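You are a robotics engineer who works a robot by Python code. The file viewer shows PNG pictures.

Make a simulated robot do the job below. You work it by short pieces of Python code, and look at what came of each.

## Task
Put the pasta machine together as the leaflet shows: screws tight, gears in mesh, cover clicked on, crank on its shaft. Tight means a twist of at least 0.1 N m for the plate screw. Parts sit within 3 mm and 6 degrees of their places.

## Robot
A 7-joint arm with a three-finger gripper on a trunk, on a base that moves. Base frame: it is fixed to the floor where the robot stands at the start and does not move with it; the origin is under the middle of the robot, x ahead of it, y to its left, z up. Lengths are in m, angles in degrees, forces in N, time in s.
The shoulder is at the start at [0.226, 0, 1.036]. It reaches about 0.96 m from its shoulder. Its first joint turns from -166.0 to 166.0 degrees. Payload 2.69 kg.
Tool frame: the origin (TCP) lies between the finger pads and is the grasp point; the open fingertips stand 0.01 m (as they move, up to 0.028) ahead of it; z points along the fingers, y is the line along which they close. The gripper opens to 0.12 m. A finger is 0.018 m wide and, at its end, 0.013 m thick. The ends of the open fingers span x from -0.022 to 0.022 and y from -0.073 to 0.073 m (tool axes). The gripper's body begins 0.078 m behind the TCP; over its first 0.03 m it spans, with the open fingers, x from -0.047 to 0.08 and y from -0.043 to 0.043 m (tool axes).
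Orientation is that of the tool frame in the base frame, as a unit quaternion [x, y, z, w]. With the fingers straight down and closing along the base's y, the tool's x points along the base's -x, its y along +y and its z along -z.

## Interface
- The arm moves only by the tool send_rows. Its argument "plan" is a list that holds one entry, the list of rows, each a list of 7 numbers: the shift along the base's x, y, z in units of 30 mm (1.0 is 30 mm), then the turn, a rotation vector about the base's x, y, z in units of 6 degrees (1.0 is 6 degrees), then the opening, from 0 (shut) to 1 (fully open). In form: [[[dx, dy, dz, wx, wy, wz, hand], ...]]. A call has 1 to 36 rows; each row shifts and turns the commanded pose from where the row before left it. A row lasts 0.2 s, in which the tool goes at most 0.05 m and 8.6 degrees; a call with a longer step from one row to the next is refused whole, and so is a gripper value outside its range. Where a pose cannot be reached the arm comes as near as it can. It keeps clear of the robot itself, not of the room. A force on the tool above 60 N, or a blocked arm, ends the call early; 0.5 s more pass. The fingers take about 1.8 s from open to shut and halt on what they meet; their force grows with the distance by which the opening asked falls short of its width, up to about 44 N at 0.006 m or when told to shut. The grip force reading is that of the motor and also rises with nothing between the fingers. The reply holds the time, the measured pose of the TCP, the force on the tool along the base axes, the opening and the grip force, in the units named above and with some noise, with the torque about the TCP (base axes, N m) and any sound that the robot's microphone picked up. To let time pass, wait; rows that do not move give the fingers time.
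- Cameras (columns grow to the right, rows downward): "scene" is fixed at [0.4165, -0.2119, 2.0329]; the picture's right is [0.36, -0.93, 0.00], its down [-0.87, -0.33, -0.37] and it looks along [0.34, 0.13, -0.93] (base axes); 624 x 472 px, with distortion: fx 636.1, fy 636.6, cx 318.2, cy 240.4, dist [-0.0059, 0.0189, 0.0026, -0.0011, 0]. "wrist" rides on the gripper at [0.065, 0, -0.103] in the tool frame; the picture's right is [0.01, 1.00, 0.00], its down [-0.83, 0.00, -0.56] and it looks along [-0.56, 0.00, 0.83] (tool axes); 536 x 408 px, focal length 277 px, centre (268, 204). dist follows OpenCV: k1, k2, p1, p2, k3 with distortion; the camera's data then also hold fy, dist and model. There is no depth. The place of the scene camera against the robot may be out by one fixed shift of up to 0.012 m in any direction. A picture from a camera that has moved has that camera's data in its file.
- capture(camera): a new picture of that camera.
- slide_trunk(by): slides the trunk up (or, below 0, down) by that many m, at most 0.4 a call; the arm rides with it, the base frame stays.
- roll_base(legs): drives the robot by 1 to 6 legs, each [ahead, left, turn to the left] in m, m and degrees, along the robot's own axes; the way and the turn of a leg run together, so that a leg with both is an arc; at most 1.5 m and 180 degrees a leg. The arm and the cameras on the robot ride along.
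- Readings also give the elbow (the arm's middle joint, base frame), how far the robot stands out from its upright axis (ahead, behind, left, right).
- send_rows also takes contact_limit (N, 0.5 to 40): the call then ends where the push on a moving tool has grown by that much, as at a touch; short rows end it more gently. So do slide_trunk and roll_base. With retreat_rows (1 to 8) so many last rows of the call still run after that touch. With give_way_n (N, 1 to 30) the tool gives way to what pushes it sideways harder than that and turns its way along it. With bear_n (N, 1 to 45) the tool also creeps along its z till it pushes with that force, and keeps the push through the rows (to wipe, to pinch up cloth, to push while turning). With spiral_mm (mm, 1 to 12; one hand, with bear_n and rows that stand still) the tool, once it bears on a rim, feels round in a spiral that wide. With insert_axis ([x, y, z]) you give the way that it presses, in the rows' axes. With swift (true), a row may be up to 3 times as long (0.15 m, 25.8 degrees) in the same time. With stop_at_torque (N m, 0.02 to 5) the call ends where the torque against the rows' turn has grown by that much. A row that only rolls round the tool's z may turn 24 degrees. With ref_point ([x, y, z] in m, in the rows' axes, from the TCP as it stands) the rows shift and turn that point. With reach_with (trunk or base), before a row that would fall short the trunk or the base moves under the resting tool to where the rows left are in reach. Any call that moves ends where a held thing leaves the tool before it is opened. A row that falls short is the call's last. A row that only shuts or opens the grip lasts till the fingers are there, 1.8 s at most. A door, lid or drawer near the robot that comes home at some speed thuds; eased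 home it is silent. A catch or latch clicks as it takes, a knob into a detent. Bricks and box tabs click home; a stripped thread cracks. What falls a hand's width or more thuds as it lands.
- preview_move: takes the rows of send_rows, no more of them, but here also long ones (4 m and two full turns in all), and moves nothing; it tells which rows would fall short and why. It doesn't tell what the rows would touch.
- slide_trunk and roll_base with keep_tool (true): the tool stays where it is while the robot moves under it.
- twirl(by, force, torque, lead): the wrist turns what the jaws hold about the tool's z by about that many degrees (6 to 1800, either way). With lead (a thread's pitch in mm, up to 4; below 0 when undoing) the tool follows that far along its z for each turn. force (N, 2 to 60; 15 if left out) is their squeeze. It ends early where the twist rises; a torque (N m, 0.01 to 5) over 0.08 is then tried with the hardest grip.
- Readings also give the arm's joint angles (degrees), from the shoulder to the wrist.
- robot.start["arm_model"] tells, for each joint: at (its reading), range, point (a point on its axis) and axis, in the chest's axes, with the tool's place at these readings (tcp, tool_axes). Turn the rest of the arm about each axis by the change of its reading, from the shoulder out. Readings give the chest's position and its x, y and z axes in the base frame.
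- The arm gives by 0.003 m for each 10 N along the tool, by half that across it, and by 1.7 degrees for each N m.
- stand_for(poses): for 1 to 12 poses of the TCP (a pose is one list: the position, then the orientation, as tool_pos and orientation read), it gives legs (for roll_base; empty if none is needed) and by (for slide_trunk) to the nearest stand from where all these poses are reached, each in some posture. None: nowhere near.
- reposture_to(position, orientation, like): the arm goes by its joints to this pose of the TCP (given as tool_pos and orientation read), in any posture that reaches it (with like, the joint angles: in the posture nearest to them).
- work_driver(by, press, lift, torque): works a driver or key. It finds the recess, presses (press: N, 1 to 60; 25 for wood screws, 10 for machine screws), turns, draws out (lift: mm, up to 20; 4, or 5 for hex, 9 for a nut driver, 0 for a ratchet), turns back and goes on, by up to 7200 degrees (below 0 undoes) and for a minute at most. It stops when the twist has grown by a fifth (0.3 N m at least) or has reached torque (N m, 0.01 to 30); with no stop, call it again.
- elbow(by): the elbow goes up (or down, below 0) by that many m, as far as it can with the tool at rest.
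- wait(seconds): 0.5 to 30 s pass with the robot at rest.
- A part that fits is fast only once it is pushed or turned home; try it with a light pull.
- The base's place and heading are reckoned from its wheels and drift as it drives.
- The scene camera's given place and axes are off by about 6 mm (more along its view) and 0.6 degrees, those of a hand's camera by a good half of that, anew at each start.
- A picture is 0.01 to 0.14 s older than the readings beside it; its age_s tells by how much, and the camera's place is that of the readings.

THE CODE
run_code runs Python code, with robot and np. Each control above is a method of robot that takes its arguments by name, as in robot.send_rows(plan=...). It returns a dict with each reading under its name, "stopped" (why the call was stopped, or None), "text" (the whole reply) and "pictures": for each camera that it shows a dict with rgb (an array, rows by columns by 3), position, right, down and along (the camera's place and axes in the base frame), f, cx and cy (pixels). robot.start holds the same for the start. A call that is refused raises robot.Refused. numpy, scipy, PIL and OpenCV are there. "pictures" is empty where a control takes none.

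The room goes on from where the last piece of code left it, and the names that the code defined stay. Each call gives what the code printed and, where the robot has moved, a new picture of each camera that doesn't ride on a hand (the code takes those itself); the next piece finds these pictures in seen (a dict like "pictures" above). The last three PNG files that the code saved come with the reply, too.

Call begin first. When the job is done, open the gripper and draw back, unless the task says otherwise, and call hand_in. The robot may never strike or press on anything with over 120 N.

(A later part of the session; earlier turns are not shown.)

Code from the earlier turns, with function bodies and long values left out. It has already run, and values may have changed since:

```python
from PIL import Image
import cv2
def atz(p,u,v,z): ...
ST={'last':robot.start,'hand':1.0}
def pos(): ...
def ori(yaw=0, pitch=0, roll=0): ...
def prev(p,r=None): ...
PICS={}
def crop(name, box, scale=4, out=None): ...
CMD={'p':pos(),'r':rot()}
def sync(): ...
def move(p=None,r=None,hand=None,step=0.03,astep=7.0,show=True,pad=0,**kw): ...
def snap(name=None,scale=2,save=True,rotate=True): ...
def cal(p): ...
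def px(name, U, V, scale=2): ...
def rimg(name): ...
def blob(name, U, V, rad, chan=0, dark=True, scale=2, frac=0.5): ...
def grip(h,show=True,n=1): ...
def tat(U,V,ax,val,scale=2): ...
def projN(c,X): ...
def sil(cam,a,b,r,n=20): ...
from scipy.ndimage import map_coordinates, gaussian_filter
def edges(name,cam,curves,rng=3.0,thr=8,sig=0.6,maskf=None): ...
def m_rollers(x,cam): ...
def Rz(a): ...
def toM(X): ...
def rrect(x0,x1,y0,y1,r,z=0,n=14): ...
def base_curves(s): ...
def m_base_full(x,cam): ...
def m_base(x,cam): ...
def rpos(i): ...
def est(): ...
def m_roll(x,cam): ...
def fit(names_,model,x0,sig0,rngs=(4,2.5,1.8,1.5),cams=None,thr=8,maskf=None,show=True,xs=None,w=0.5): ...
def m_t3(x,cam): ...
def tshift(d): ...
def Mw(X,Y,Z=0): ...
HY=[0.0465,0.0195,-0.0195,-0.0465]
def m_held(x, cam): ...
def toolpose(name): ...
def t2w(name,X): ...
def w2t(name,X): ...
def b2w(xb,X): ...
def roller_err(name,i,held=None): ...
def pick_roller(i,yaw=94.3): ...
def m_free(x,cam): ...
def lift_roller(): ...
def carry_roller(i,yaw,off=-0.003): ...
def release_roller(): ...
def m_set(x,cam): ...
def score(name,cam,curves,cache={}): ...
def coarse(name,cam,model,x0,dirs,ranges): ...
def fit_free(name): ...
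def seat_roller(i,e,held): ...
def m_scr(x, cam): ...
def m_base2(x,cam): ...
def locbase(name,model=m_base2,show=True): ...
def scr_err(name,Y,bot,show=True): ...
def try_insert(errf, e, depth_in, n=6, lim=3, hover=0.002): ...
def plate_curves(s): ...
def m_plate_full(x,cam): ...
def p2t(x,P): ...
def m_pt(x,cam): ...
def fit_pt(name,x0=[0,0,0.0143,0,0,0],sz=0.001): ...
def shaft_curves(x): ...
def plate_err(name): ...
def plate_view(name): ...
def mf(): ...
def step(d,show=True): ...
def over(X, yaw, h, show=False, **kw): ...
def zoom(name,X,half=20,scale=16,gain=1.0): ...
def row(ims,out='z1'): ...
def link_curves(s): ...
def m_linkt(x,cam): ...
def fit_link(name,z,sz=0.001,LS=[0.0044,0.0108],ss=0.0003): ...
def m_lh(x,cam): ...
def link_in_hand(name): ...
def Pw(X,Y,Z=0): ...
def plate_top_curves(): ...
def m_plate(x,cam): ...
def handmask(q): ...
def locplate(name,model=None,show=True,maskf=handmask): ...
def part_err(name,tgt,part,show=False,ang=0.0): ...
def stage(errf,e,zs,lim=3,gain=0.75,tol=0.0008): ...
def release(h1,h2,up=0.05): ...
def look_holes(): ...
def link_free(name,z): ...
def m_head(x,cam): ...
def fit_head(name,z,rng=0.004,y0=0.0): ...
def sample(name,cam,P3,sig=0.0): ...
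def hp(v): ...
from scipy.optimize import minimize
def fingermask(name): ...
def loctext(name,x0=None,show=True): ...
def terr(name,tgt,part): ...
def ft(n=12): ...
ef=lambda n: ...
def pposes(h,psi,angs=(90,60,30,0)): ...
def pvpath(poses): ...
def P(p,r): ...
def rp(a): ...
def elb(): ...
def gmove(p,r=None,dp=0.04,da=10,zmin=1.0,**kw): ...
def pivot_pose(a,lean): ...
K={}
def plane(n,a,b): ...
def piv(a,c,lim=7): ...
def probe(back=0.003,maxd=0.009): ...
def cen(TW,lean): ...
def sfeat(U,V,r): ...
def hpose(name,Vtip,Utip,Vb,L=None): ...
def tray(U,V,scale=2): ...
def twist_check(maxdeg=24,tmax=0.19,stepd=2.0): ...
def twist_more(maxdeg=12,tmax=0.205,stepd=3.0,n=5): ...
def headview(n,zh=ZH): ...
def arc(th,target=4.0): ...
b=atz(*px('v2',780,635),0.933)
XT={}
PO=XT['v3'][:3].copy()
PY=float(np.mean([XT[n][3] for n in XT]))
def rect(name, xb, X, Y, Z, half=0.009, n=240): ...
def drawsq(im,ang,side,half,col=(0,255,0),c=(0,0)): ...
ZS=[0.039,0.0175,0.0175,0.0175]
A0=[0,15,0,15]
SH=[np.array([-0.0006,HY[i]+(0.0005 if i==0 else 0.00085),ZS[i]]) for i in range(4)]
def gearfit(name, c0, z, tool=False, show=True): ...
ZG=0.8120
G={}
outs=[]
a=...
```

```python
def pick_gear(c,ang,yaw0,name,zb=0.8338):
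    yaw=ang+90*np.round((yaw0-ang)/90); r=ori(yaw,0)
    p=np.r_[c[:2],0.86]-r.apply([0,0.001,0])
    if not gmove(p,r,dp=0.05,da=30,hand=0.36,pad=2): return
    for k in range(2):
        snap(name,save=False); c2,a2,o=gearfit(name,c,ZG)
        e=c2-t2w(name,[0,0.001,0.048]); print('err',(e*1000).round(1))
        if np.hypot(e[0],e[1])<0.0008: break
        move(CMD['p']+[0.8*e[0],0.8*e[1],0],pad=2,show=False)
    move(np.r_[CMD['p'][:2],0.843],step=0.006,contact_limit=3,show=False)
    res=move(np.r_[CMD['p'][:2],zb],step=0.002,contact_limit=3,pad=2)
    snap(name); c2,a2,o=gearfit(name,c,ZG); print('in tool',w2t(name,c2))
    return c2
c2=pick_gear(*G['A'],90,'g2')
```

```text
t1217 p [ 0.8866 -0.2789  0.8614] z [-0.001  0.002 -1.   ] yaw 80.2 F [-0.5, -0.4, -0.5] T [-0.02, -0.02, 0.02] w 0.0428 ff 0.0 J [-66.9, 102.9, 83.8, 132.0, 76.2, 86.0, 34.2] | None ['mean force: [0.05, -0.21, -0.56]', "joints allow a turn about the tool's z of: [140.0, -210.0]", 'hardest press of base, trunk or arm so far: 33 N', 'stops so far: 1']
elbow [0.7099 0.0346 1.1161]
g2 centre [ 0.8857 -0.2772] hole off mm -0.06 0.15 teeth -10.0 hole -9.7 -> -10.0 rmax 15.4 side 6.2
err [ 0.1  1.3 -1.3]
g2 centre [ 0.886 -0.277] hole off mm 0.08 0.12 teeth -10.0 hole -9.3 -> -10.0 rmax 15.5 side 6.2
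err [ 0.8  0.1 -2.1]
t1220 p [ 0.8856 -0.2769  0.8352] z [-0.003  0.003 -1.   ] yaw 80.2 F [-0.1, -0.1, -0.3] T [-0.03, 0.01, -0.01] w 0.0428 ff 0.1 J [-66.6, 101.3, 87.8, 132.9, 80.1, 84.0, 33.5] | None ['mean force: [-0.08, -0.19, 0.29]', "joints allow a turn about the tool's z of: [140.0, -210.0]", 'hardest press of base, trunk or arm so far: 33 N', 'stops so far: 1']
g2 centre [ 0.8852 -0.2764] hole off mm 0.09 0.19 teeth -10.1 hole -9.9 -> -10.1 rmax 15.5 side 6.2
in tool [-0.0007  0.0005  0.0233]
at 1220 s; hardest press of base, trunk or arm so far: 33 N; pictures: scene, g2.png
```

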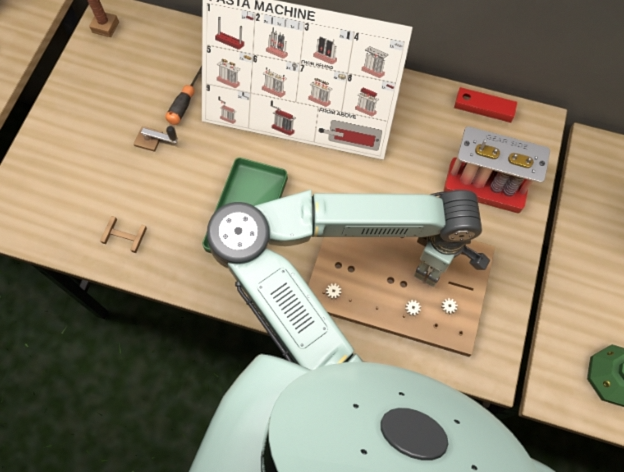

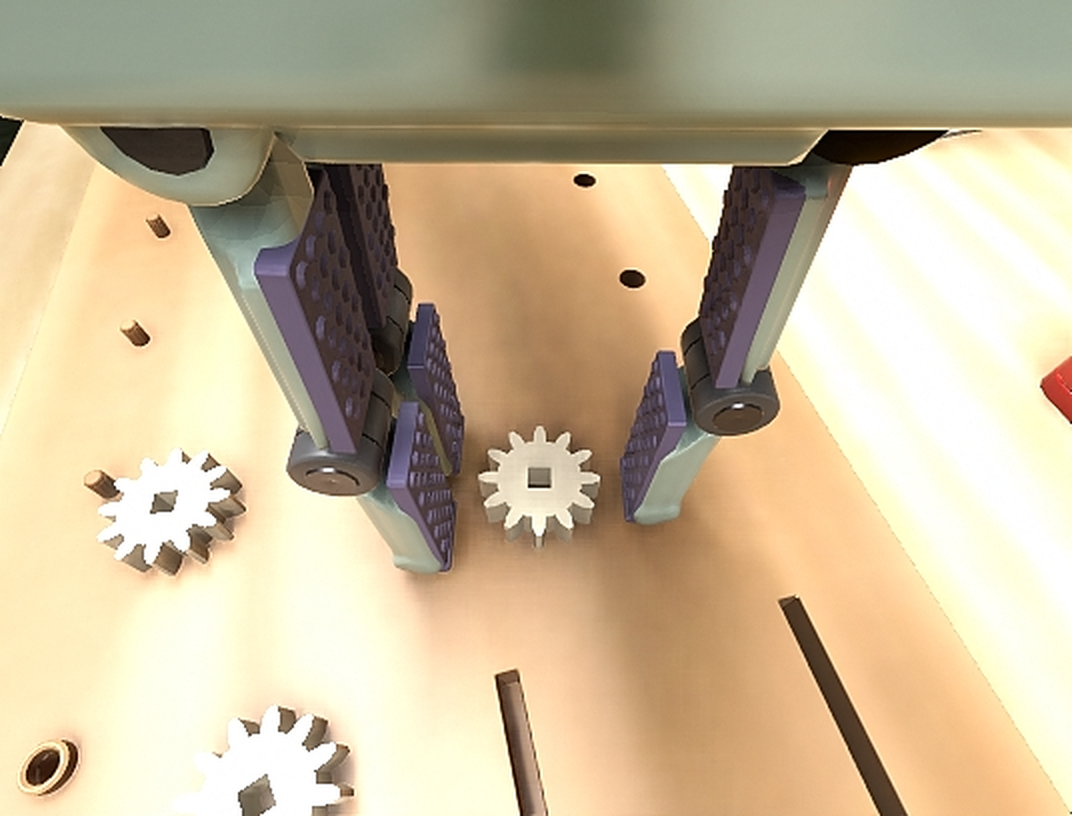

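```python
step([0,0.0003,-0.0015])
grip(0.205,n=4); snap('g3',save=False); c3,a3,o=gearfit('g3',c2,ZG); GT=w2t('g3',c3); print('in tool',GT)
move(CMD['p']+[0,0,0.02],step=0.005,pad=2); snap('g4')
def gear_in_hand(name,zt):
    Rt,pt=toolpose(name); c=t2w(name,[0,0.001,zt]); c,a,o=gearfit(name,c,c[2]); g=w2t(name,c)
    ya=np.degrees(np.arctan2(-Rt[0,1],Rt[1,1])); d=(a-ya+45)%90-45; print('in hand',g,'angle %.1f'%d); return g,d
GT,GA=gear_in_hand('g4',GT[2])
```

```text
p [ 0.8865 -0.2756  0.8323] F [ 0.04  0.05 -0.1 ] T [0.03, 0.0, -0.01] 
t1223 p [ 0.8865 -0.2756  0.8323] z [-0.003  0.003 -1.   ] yaw 80.2 F [0.1, 0.2, 0.0] T [-0.02, 0.01, 0.01] w 0.0291 ff 28.1 J [-66.8, 101.2, 88.1, 133.0, 80.4, 83.9, 33.6] | None ['mean force: [-0.08, -0.08, -0.05]', "joints allow a turn about the tool's z of: [140.0, -210.0]", 'hardest press of base, trunk or arm so far: 33 N', 'stops so far: 1']
g3 centre [ 0.8851 -0.2769] hole off mm -0.43 0.33 teeth -10.0 hole -10.1 -> -10.0 rmax 15.6 side 6.1
in tool [0.0008 0.0006 0.0201]
t1225 p [ 0.8855 -0.2772  0.8536] z [-0.003  0.003 -1.   ] yaw 80.2 F [-0.2, 0.2, -0.6] T [-0.02, -0.01, 0.0] w 0.0291 ff 27.6 J [-66.9, 102.5, 85.1, 132.5, 77.5, 85.3, 33.9] | None ['mean force: [-0.28, 0.24, 0.06]', "joints allow a turn about the tool's z of: [140.0, -210.0]", 'hardest press of base, trunk or arm so far: 33 N', 'stops so far: 1']
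g4 centre [ 0.8846 -0.2788] hole off mm -0.44 0.61 teeth -10.2 hole -9.7 -> -10.2 rmax 18.3 side 6.1
in hand [0.0011 0.0005 0.0201] angle -0.4
at 1225 s; hardest press of base, trunk or arm so far: 33 N; pictures: scene, g4.png
```

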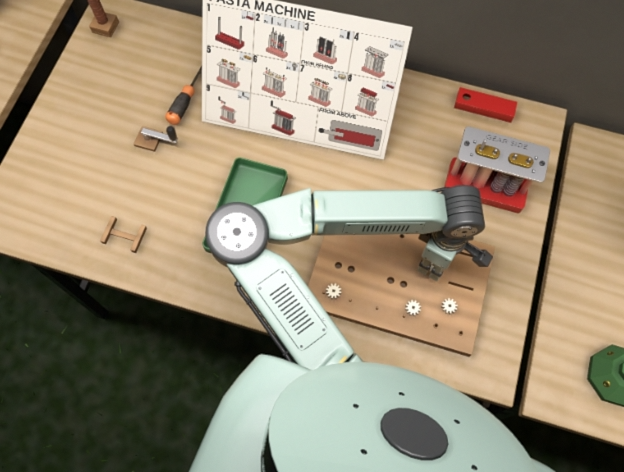

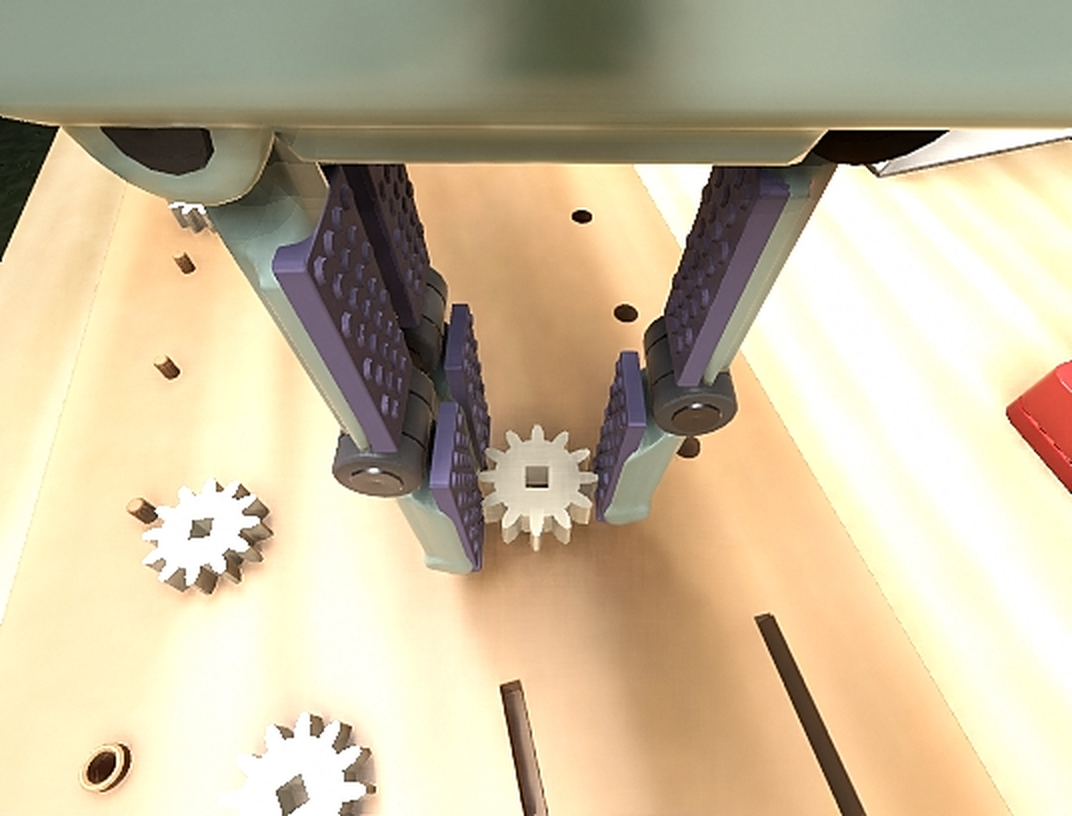

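```python
def hole_px(name,U=537,V=477):
    u,v,dia=blob(name,U,V,15,chan=0,frac=0.5); return u,v,dia
print(hole_px('g4'),hole_px('g3'),hole_px('g2',539,477))
crop('g4',(238,208,298,280),12,out='c1')
GT=tat(537,476.5,2,0.0205); GB=GT+[0,0,0.009]; print(GT)
def to_shaft(i,ang,GA,h=0.012):
    r=ori(90+np.degrees(PY)+ang-GA,0); tgt=b2w(np.r_[PO,PY,0,0],SH[i]); p=tgt+[0,0,h]-r.apply(GB)
    gmove(np.r_[CMD['p'][:2],1.02],dp=0.08)
    gmove(np.r_[p[:2],1.02],r,dp=0.08,da=30)
    gmove(p,step=0.01,pad=2,contact_limit=3)
to_shaft(0,0,GA)
snap('g5'); ef=lambda n:terr(n,SH[0],GB); e=ef('g5')
```

```text
(536.9856932945712, 477.31857896732606, np.float64(25.091376330041463)) (537.0272295666772, 477.3602481376561, np.float64(25.14048662523638)) (539.5508719989646, 477.9736485903492, np.float64(24.79627661363223))
[0.0003 0.0011 0.0205]
t1227 p [ 0.885  -0.2773  1.0203] z [-0.003  0.    -1.   ] yaw 80.2 F [0.9, 0.2, 0.1] T [0.02, 0.02, -0.05] w 0.0291 ff 28.1 J [-67.9, 112.2, 63.8, 121.2, 57.1, 98.9, 38.3] | None ["joints allow a turn about the tool's z of: [140.0, -30.0]", 'hardest press of base, trunk or arm so far: 33 N', 'stops so far: 1']
elbow [0.6926 0.02   1.1796]
t1230 p [ 1.1055 -0.2857  1.0211] z [ 0.004  0.002 -1.   ] yaw 94.9 F [-1.1, 0.8, 0.5] T [0.02, 0.0, 0.01] w 0.0291 ff 27.7 J [-40.1, 113.4, 84.3, 76.1, 68.5, 100.5, 45.6] | None ["joints allow a turn about the tool's z of: [130.0, -220.0]", 'hardest press of base, trunk or arm so far: 33 N', 'stops so far: 1']
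elbow [ 0.8138 -0.0852  1.1755]
t1232 p [ 1.1035 -0.2868  1.0114] z [ 0.003  0.003 -1.   ] yaw 94.9 F [-0.7, 0.4, 0.0] T [-0.01, 0.02, 0.0] w 0.0291 ff 28.1 J [-40.4, 112.7, 84.6, 77.2, 68.9, 99.7, 45.2] | None ['mean force: [0.4, -0.35, -0.01]', "joints allow a turn about the tool's z of: [130.0, -220.0]", 'hardest press of base, trunk or arm so far: 33 N', 'stops so far: 1']
elbow [ 0.814  -0.087   1.1739]
target-part mm [  2.6   1.6 -12.5] plate [1109.3 -332.8  929.9   73.4] ncc 0.96
at 1232 s; hardest press of base, trunk or arm so far: 33 N; pictures: scene, c1.png, g5.png
```

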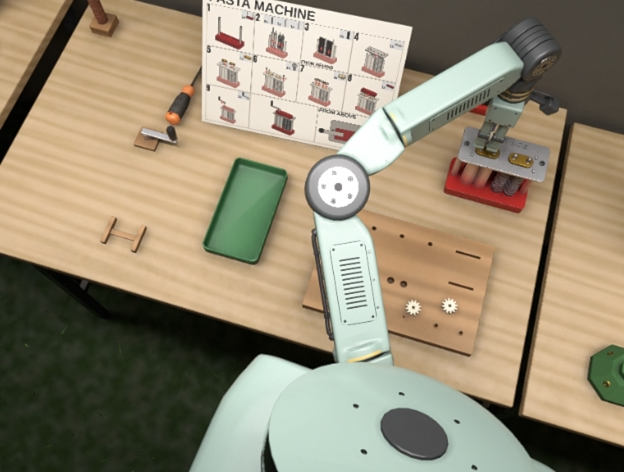

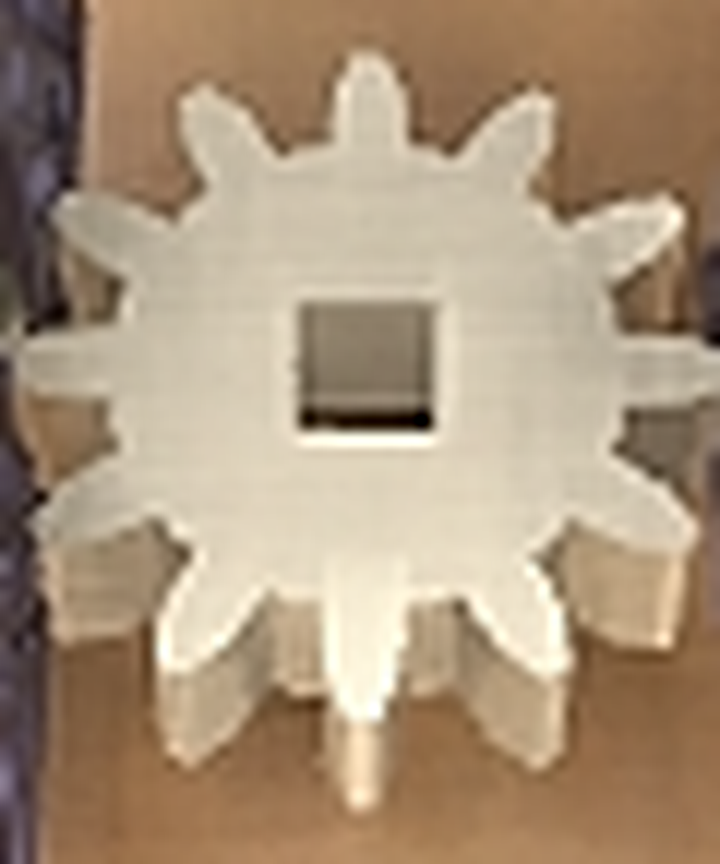

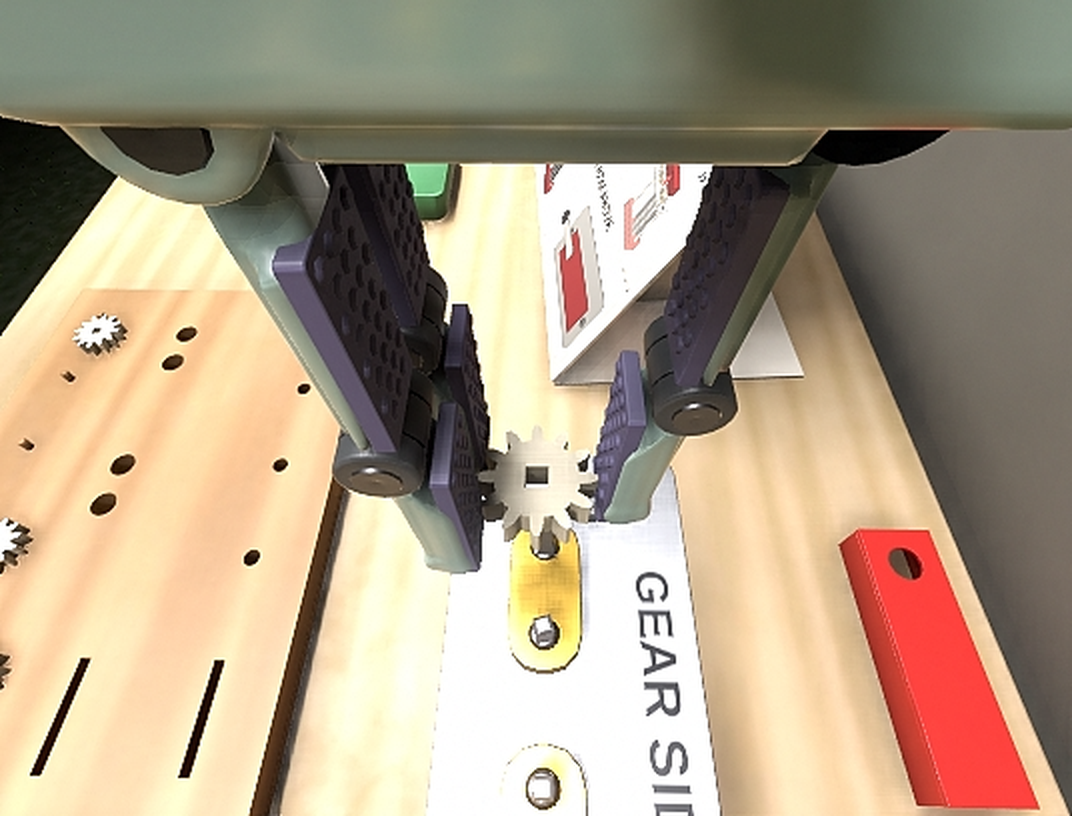

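```python
GT=tat(537.2,477.2,2,0.0205); GB=GT+[0,0,0.009]
e=ef('g5')
ok,e=stage(ef,e,[-0.006,-0.002],tol=0.0005,lim=2.5)
def creep(ef,e,zgoal,maxn=12,fz=1.8,dz=0.001,gain=0.6):
    for i in range(maxn):
        corr=gain*e[:2] if np.hypot(*e[:2])>0.0003 else np.zeros(2)
        f=step([corr[0],corr[1],-dz],show=False); T=ST['last']['torque']; snap('t',save=False); e=ef('t'); print('    F',f,'T',T)
        if f[2]>fz or np.hypot(f[0],f[1])>2 : return False,e
        if e[2]>zgoal: return True,e
    return False,e
if ok: ok,e=creep(ef,e,0.004)
snap('g6')
```

```text
target-part mm [  2.6   1.8 -12.5] plate [1109.3 -332.8  929.9   73.4] ncc 0.96
target-part mm [  0.3   0.2 -12.4] plate [1109.  -332.1  929.9   73.8] ncc 0.98
target-part mm [-0.6  1.  -6. ] plate [1109.7 -332.6  929.6   74.1] ncc 0.96
   F [-0.09, -0.14, 0.01] [0.01, -0.01, 0.02] 
target-part mm [-0.2  0.1 -5.2] plate [1109.5 -332.9  930.1   73.9] ncc 0.96
target-part mm [-1.1 -0.3 -3.2] plate [1109.8 -333.3  930.1   74. ] ncc 0.97
   F [-0.13, 0.75, 0.12] [-0.03, -0.01, 0.0] 
target-part mm [-0.7 -1.  -2.4] plate [1109.7 -332.1  929.9   73.8] ncc 0.97
    F [ 0.25 -0.41  1.14] T [0.03, 0.04, -0.02]
target-part mm [-0.2 -0.5 -1.4] plate [1109.6 -333.7  929.8   74. ] ncc 0.98
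    F [ 0.17 -0.48  0.87] T [-0.06, -0.03, 0.0]
target-part mm [-0.2 -0.3 -0.3] plate [1109.4 -332.7  930.2   73.7] ncc 0.97
    F [ 0.23 -0.76  0.05] T [-0.01, 0.0, 0.01]
target-part mm [-0.2 -0.3  0.8] plate [1109.7 -332.2  930.3   74. ] ncc 0.96
    F [ 0.14 -0.29 -0.13] T [-0.04, 0.01, -0.03]
target-part mm [0.5 0.1 0.8] plate [1109.4 -332.6  929.9   73.6] ncc 0.96
    F [ 0.46 -0.31 -0.22] T [0.0, -0.01, 0.03]
target-part mm [0.4 0.1 2.1] plate [1109.  -333.7  929.6   74.8] ncc 0.96
    F [ 0.39  0.12 -0.24] T [0.03, -0.02, -0.01]
target-part mm [0.5 0.3 2.8] plate [1109.6 -332.9  930.1   74.3] ncc 0.96
    F [ 0.44 -0.13 -0.12] T [0.0, 0.03, 0.04]
target-part mm [0.5 0.2 4. ] plate [1109.3 -332.7  929.8   74.5] ncc 0.96
    F [0.13 0.13 0.35] T [0.02, 0.0, 0.01]
target-part mm [0.4 0.2 5.4] plate [1109.3 -333.4  929.2   74.4] ncc 0.96
    F [ 0.21 -0.08 -0.06] T [-0.02, 0.0, 0.01]
at 1243 s; hardest press of base, trunk or arm so far: 33 N; pictures: scene, g6.png
```

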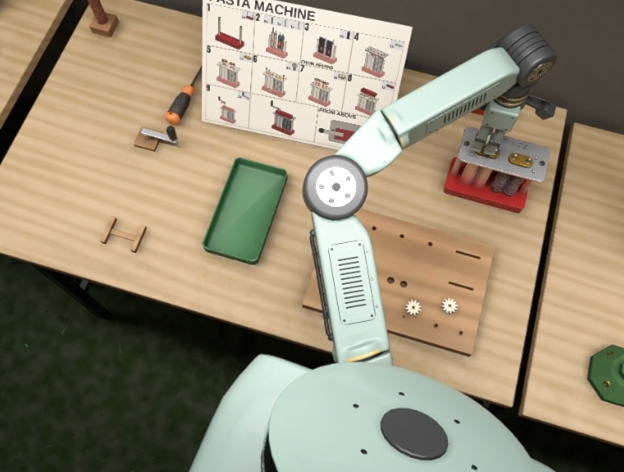

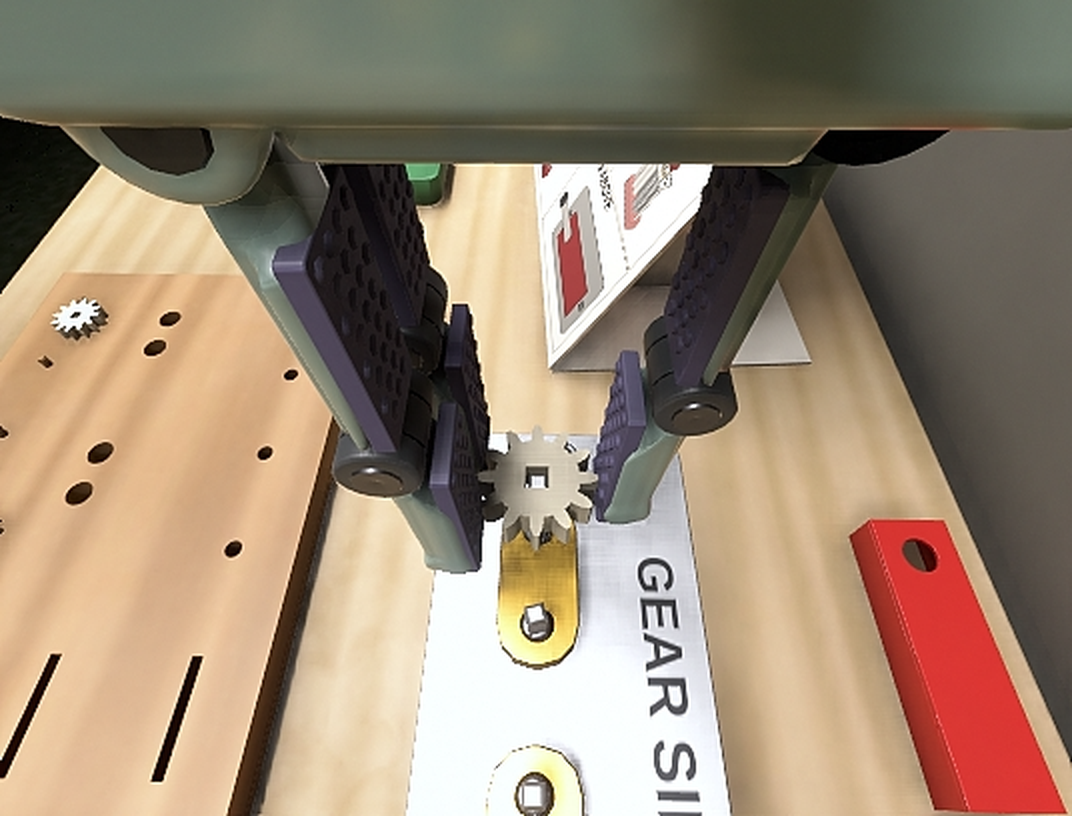

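```python
def slide_down(ef,e,zgoal,dz=0.003,fz=2.5):
    f=np.zeros(3)
    for i in range(25):
        d=dz if e[2]<zgoal-0.0045 else 0.001
        corr=np.where(np.abs(f[:2])>0.6,f[:2]*0.0003,0)
        f=step([corr[0],corr[1],-d],show=False); T=ST['last']['torque']; snap('t',save=False); e=ef('t'); print('    F',f,'T',T)
        if f[2]>fz or np.hypot(f[0],f[1])>2.5 or e[2]>zgoal+0.003: break
    return e
e=slide_down(ef,e,0.0325); snap('g7')
```

```text
target-part mm [0.4 0.3 7.6] plate [1109.9 -333.9  929.1   73.8] ncc 0.97
    F [ 0.31 -0.35 -0.04] T [-0.02, 0.03, -0.03]
target-part mm [ 0.3  0.3 11.2] plate [1109.8 -333.4  929.4   74.3] ncc 0.96
    F [ 0.09 -0.1   0.35] T [-0.02, 0.0, -0.03]
target-part mm [ 0.4  0.3 14.2] plate [1110.2 -333.1  929.7   74.7] ncc 0.97
    F [-0.11  0.05 -0.07] T [0.03, 0.0, 0.0]
target-part mm [-0.1  1.2 17.4] plate [1108.8 -333.9  929.3   74.5] ncc 0.96
    F [-0.12  0.    0.12] T [-0.01, 0.01, -0.02]
target-part mm [ 0.   0.9 21. ] plate [1109.  -333.5  929.4   74. ] ncc 0.97
    F [-0.04  0.14 -0.14] T [0.02, -0.02, -0.01]
target-part mm [ 0.4  0.1 23.4] plate [1109.  -333.4  929.4   74.2] ncc 0.94
    F [-0.02 -0.62 -0.19] T [0.0, -0.01, -0.03]
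target-part mm [-0.5 -0.2 26.4] plate [1109.5 -332.8  929.9   74.1] ncc 0.97
    F [ 0.08 -0.31  0.38] T [0.04, 0.0, -0.03]
target-part mm [-0.1  0.5 29. ] plate [1109.7 -332.8  929.9   73.3] ncc 0.97
    F [-0.11  0.28 -0.28] T [0.02, 0.0, 0.01]
target-part mm [-0.1  0.5 29.5] plate [1109.6 -332.9  929.9   73.6] ncc 0.97
    F [ 0.15 -0.01  2.01] T [-0.01, 0.0, 0.02]
target-part mm [ 0.   0.6 29.5] plate [1109.6 -332.9  929.9   73.7] ncc 0.94
    F [ 0.65 -0.32  4.45] T [-0.01, 0.03, 0.02]
at 1252 s; hardest press of base, trunk or arm so far: 33 N; pictures: scene, g7.png
```

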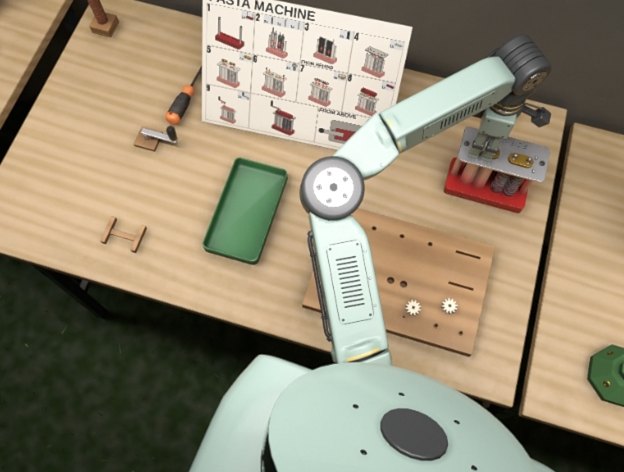

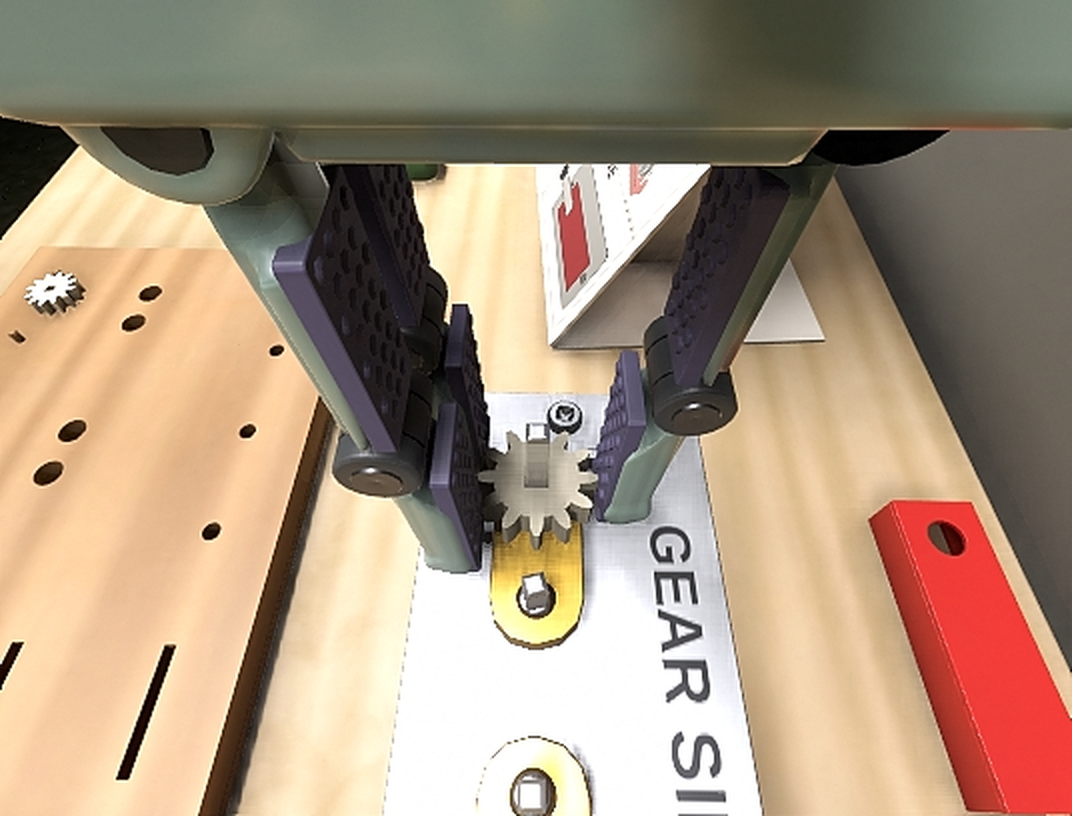

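```python
print(pos()); step([0,0,0.0018])
grip(0.34,n=3)
move(CMD['p']+[0,0,0.012],step=0.004,show=False); move(CMD['p']+[0,0,0.035],step=0.012,pad=2); snap('g8')
gmove(np.r_[CMD['p'][:2],1.02]); 
gmove([0.93,-0.32,1.0],ori(113.8,0),dp=0.08,da=30)
print(prev([0.823,-0.334,0.834],ori(113.8,0)))
```

```text
[ 1.1066 -0.2859  0.969 ]
p [ 1.1066 -0.286   0.9691] F [0.59 0.16 2.4 ] T [-0.02, 0.06, 0.03] 
t1254 p [ 1.1067 -0.286   0.9672] z [ 0.003  0.    -1.   ] yaw 94.9 F [0.2, 0.0, -0.1] T [-0.03, 0.02, 0.01] w 0.0405 ff 0.0 J [-41.3, 109.5, 86.8, 80.5, 71.3, 96.1, 44.1] | None ['mean force: [0.03, 0.01, 0.86]', "joints allow a turn about the tool's z of: [130.0, -220.0]", 'hardest press of base, trunk or arm so far: 33 N', 'stops so far: 1']
t1257 p [ 1.107  -0.286   1.0158] z [ 0.004  0.002 -1.   ] yaw 94.9 F [0.2, -0.3, 0.5] T [0.02, 0.03, 0.0] w 0.0405 ff 0.1 J [-40.0, 112.8, 84.5, 75.9, 69.0, 100.3, 45.9] | None ['mean force: [-0.04, 0.32, 0.16]', "joints allow a turn about the tool's z of: [130.0, -220.0]", 'hardest press of base, trunk or arm so far: 33 N', 'stops so far: 1']
t1257 p [ 1.1061 -0.2865  1.0212] z [ 0.004  0.002 -1.   ] yaw 94.9 F [0.1, -0.3, 0.7] T [0.02, 0.0, -0.03] w 0.0405 ff 0.0 J [-39.9, 113.3, 84.2, 75.5, 68.7, 100.9, 46.0] | None ["joints allow a turn about the tool's z of: [120.0, -220.0]", 'hardest press of base, trunk or arm so far: 33 N', 'stops so far: 1']
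elbow [ 0.8146 -0.0887  1.1753]
t1260 p [ 0.9257 -0.3204  1.002 ] z [ 0.003 -0.002 -1.   ] yaw 113.8 F [0.1, 0.5, 0.1] T [0.01, 0.01, -0.01] w 0.0405 ff 0.0 J [-57.6, 111.9, 70.8, 116.2, 61.9, 96.2, 1.9] | None ["joints allow a turn about the tool's z of: [170.0, -180.0]", 'hardest press of base, trunk or arm so far: 33 N', 'stops so far: 1']
elbow [ 0.7416 -0.017   1.181 ]
every row is in reach
at 1260 s; hardest press of base, trunk or arm so far: 33 N; pictures: scene, g8.png
```

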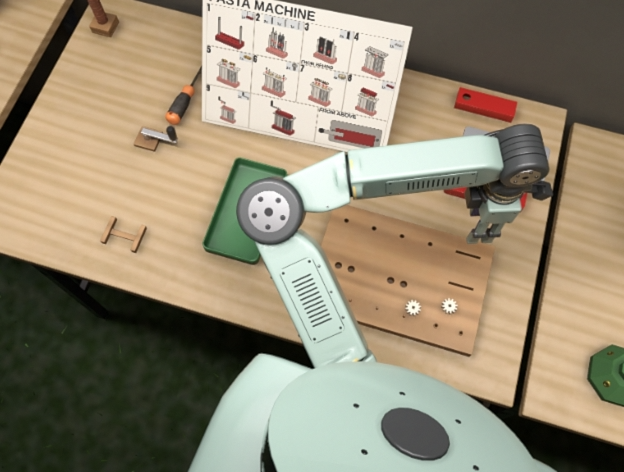

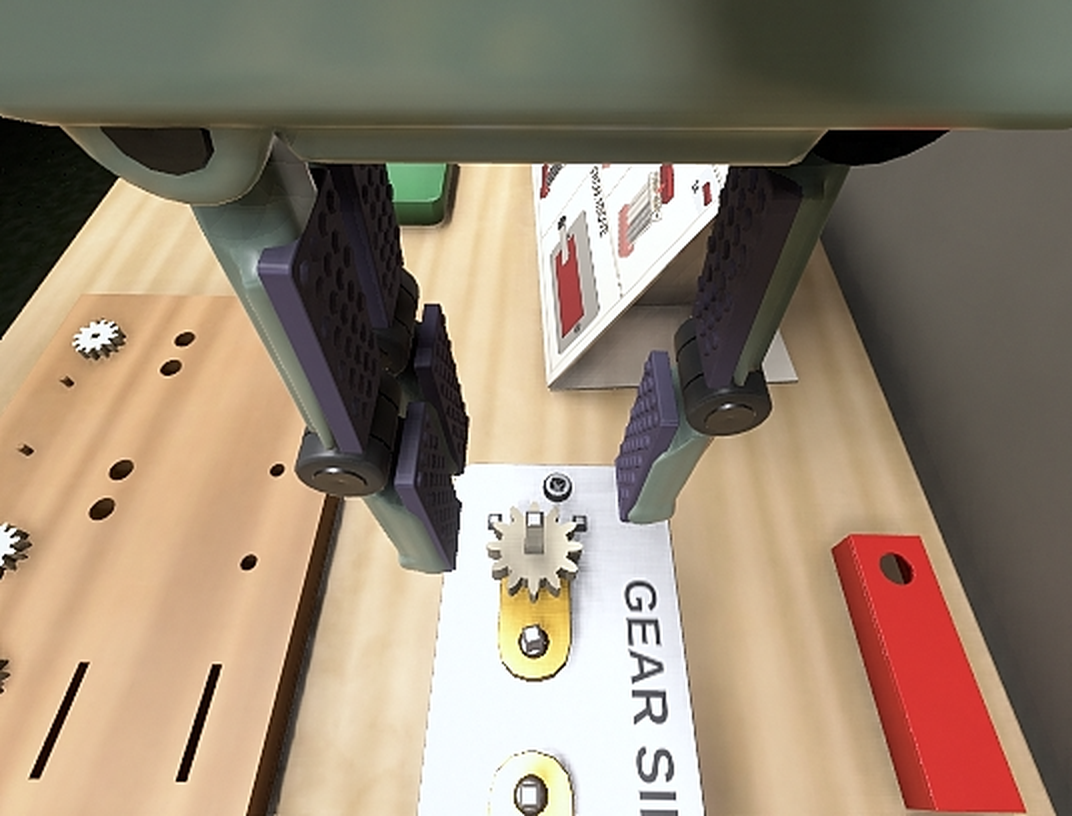

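```python
gmove([0.83,-0.334,0.92],dp=0.05)
c2=pick_gear(*G['B'],110,'g9',zb=0.833)
```

```text
t1263 p [ 0.827  -0.3356  0.9252] z [-0.001 -0.002 -1.   ] yaw 113.8 F [-0.4, -0.5, 1.1] T [0.0, -0.01, 0.0] w 0.0405 ff 0.2 J [-62.7, 108.9, 72.3, 138.3, 64.5, 87.0, -12.1] | None ["joints allow a turn about the tool's z of: [190.0, -160.0]", 'hardest press of base, trunk or arm so far: 33 N', 'stops so far: 1']
elbow [0.7225 0.0098 1.1593]
t1265 p [ 0.8227 -0.3351  0.8619] z [-0.001 -0.002 -1.   ] yaw 113.8 F [1.0, 0.1, -0.2] T [-0.02, -0.01, 0.0] w 0.0432 ff 0.1 J [-61.6, 106.1, 82.7, 142.4, 74.4, 81.6, -14.8] | None ['mean force: [0.05, -0.21, -1.0]', "joints allow a turn about the tool's z of: [190.0, -160.0]", 'hardest press of base, trunk or arm so far: 33 N', 'stops so far: 1']
elbow [0.7343 0.0144 1.1412]
g9 centre [ 0.822  -0.3342] hole off mm 0.01 -0.02 teeth -6.3 hole 23.5 -> 23.7 rmax 15.5 side 6.3
err [ 1.1  1.2 -1.9]
g9 centre [ 0.8214 -0.3334] hole off mm 0.09 -0.02 teeth -6.2 hole 24.0 -> 23.8 rmax 15.6 side 6.2
err [-0.1 -0.2 -2. ]
t1268 p [ 0.8211 -0.3329  0.8341] z [-0.001 -0.002 -1.   ] yaw 113.8 F [0.3, -0.6, 0.0] T [0.02, -0.01, -0.01] w 0.0432 ff 0.1 J [-60.9, 103.8, 87.9, 143.3, 79.9, 80.1, -15.9] | None ['mean force: [0.09, -0.18, -0.42]', "joints allow a turn about the tool's z of: [190.0, -160.0]", 'hardest press of base, trunk or arm so far: 33 N', 'stops so far: 1']
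g9 centre [ 0.8215 -0.3343] hole off mm 0.14 -0.01 teeth -6.2 hole 23.6 -> 23.8 rmax 15.5 side 6.3
in tool [ 0.0011 -0.      0.0221]
at 1268 s; hardest press of base, trunk or arm so far: 33 N; pictures: scene, g9.png
```

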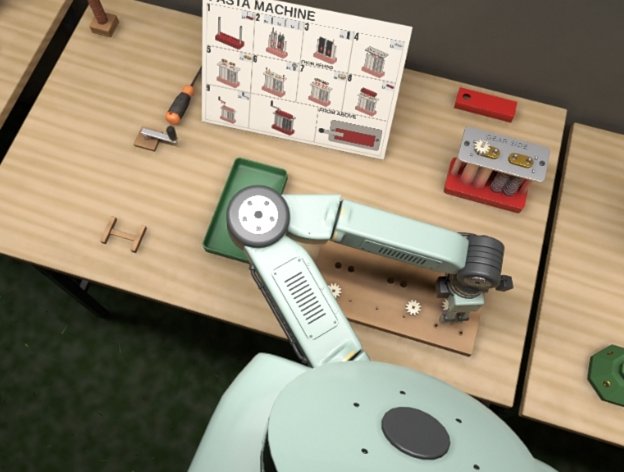

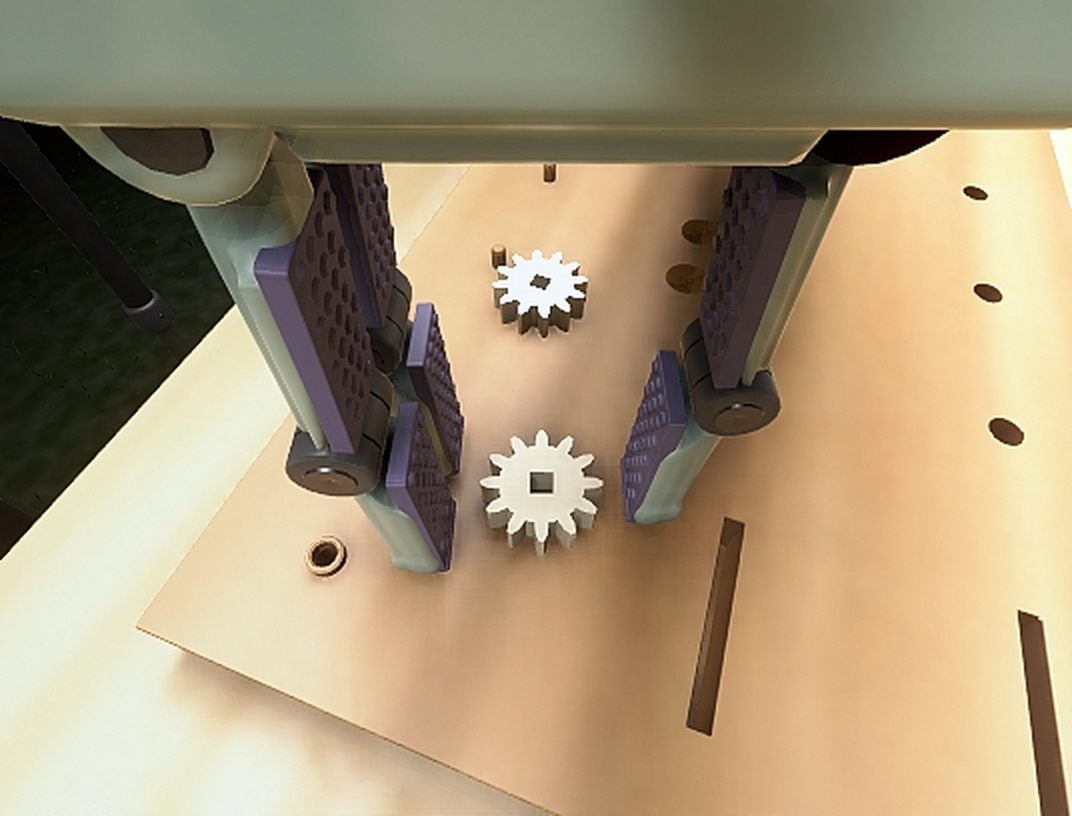

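```python
def grab_gear(name,c2):
    g=w2t(name,c2); d=CMD['r'].apply([g[0]-0.0003,0,0])
    step([d[0],d[1],-0.001 if pos()[2]>0.8336 else 0])
    grip(0.205,n=4); zt=pos()[2]-ZG
    move(CMD['p']+[0,0,0.02],step=0.005,pad=2); snap(name+'h')
    g,ga=gear_in_hand(name+'h',zt); u_,v_,dia=hole_px(name+'h'); print(u_,v_,dia,zt)
    GT=tat(u_+0.2,v_-0.1,2,zt+0.0002); print('GT',GT); return GT,ga
GT,GA=grab_gear('g9',c2); GB=GT+[0,0,0.009]
def to_shaft(i,ang,GA,h=0.012):
    r=ori(90+np.degrees(PY)+ang-GA,0); tgt=b2w(np.r_[PO,PY,0,0],SH[i]); p=tgt+[0,0,h]-r.apply(GB)
    gmove(np.r_[CMD['p'][:2]+[0.05,0],0.95],dp=0.08)
    gmove([0.95,p[1],1.02],r,dp=0.08,da=30)
    gmove(np.r_[p[:2],1.02],r,dp=0.08,da=30)
    gmove(p,step=0.01,pad=2,contact_limit=3)
```

```text
p [ 0.8235 -0.3341  0.8344] F [-0.27 -0.07 -0.1 ] T [0.0, -0.01, -0.01] 
t1271 p [ 0.8234 -0.3341  0.8345] z [-0.001 -0.002 -1.   ] yaw 113.8 F [-0.3, 0.9, 0.0] T [-0.01, 0.01, 0.01] w 0.0295 ff 25.0 J [-60.7, 103.7, 88.1, 143.1, 80.1, 80.1, -15.9] | None ['mean force: [-0.01, -0.07, -0.09]', "joints allow a turn about the tool's z of: [190.0, -160.0]", 'hardest press of base, trunk or arm so far: 33 N', 'stops so far: 1']
t1272 p [ 0.8225 -0.334   0.852 ] z [-0.001 -0.002 -1.   ] yaw 113.8 F [-0.1, 0.4, 0.2] T [-0.02, 0.0, 0.01] w 0.0295 ff 25.3 J [-61.3, 104.8, 84.6, 142.8, 76.6, 81.4, -15.3] | None ['mean force: [-0.05, -0.17, 0.16]', "joints allow a turn about the tool's z of: [190.0, -160.0]", 'hardest press of base, trunk or arm so far: 33 N', 'stops so far: 1']
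g9h centre [ 0.8171 -0.3302] hole off mm 3.81 -4.10 teeth -6.4 hole 22.9 -> 23.6 rmax 25.0 side 6.1
in hand [-0.0058  0.003   0.0225] angle -0.2
536.6184704967243 477.3839013782072 24.602968059042205 0.022499999999999964
GT [-0.0006  0.0011  0.0227]
at 1272 s; hardest press of base, trunk or arm so far: 33 N; pictures: scene, g9h.png
```

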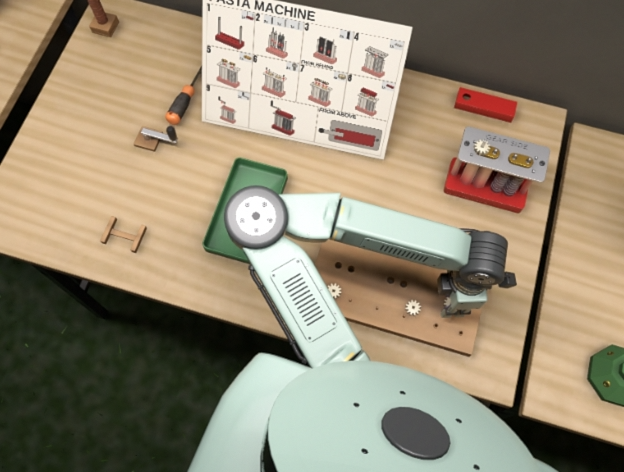

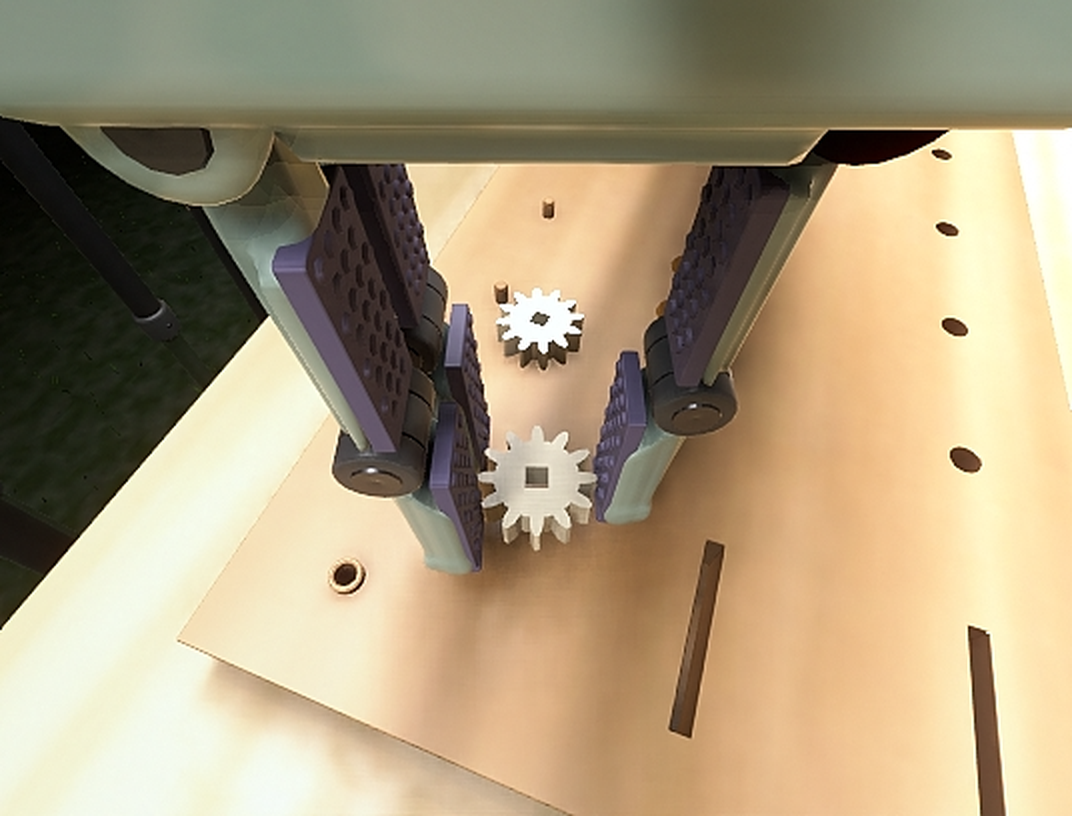

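```python
def simfit(n1,n2):
    def prep(n):
        a=rimg(n)[...,2]; a=gaussian_filter(a,0.7); return a
    A,B=prep(n1),prep(n2); yy,xx=np.mgrid[208:270:0.5,246:292:0.5]; m=np.hypot(xx-268.5,(yy-239.5)*1.03)<30
    x,y=xx[m],yy[m]; a=map_coordinates(A,[y-.5,x-.5],order=1); a=(a-a.mean())/a.std()
    def f(p):
        s=1+p[2]/100; t=np.radians(p[3]); dx,dy=x-268.5,y-238.6
        b=map_coordinates(B,[238.6+p[1]+s*(np.sin(t)*dx+np.cos(t)*dy)-.5,268.5+p[0]+s*(np.cos(t)*dx-np.sin(t)*dy)-.5],order=1)
        return -np.mean(a*(b-b.mean()))/b.std()
    s=minimize(f,[0,0,0,0],method='Nelder-Mead',options=dict(initial_simplex=np.r_[np.zeros((1,4)),np.eye(4)*0.8],xatol=0.005,fatol=1e-6)); print(s.x.round(2),-s.fun); return s.x
s=simfit('g4','g9h')
zt=0.0205-s[2]/100*0.139/0.92
GT=tat(537.2+2*s[0],477.2+2*s[1],2,zt); GB=GT+[0,0,0.009]; GA=-0.3; print(GT)
to_shaft(1,15,GA,h=0.016)
TG=SH[1]+[-0.0002,-0.0003,0]
ef=lambda n:terr(n,TG,GB); snap('g10'); e=ef('g10')
```

```text
[ 0.12 -0.36 -1.71  0.25] 0.7831592559814453
[-0.0011  0.001   0.0231]
t1274 p [ 0.8745 -0.3337  0.9518] z [-0.001 -0.002 -1.   ] yaw 113.8 F [-0.3, 0.0, -0.1] T [0.0, 0.02, 0.01] w 0.0295 ff 25.3 J [-60.0, 109.7, 72.7, 129.0, 64.0, 90.3, -6.2] | None ["joints allow a turn about the tool's z of: [180.0, -170.0]", 'hardest press of base, trunk or arm so far: 33 N', 'stops so far: 1']
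elbow [0.7349 0.0034 1.17  ]
t1275 p [ 0.9489 -0.3152  1.0228] z [ 0.003  0.    -1.   ] yaw 109.6 F [0.0, 0.6, -0.5] T [0.03, 0.01, 0.03] w 0.0295 ff 25.0 J [-55.5, 112.2, 70.8, 110.5, 62.4, 98.9, 9.0] | None ["joints allow a turn about the tool's z of: [170.0, -180.0]", 'hardest press of base, trunk or arm so far: 33 N', 'stops so far: 1']
elbow [ 0.7532 -0.0191  1.1847]
t1278 p [ 1.1086 -0.3146  1.0198] z [ 0.003  0.    -1.   ] yaw 109.8 F [0.2, 0.6, 1.0] T [-0.01, 0.04, 0.0] w 0.0295 ff 26.0 J [-36.4, 110.6, 82.5, 75.5, 71.8, 101.9, 27.5] | None ["joints allow a turn about the tool's z of: [140.0, -200.0]", 'hardest press of base, trunk or arm so far: 33 N', 'stops so far: 1']
elbow [ 0.8276 -0.104   1.1691]
t1279 p [ 1.1076 -0.3157  0.9942] z [ 0.003  0.    -1.   ] yaw 109.8 F [0.2, -0.1, -0.9] T [-0.04, -0.01, 0.01] w 0.0295 ff 25.1 J [-37.4, 108.8, 83.5, 78.4, 72.8, 99.8, 26.3] | None ['mean force: [0.46, -0.26, -0.06]', "joints allow a turn about the tool's z of: [140.0, -200.0]", 'hardest press of base, trunk or arm so far: 33 N', 'stops so far: 1']
elbow [ 0.8271 -0.094   1.1567]
target-part mm [  1.8   1.7 -15.4] plate [1109.8 -333.1  929.4   73.5] ncc 0.97
at 1279 s; hardest press of base, trunk or arm so far: 33 N; pictures: scene, g10.png
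```

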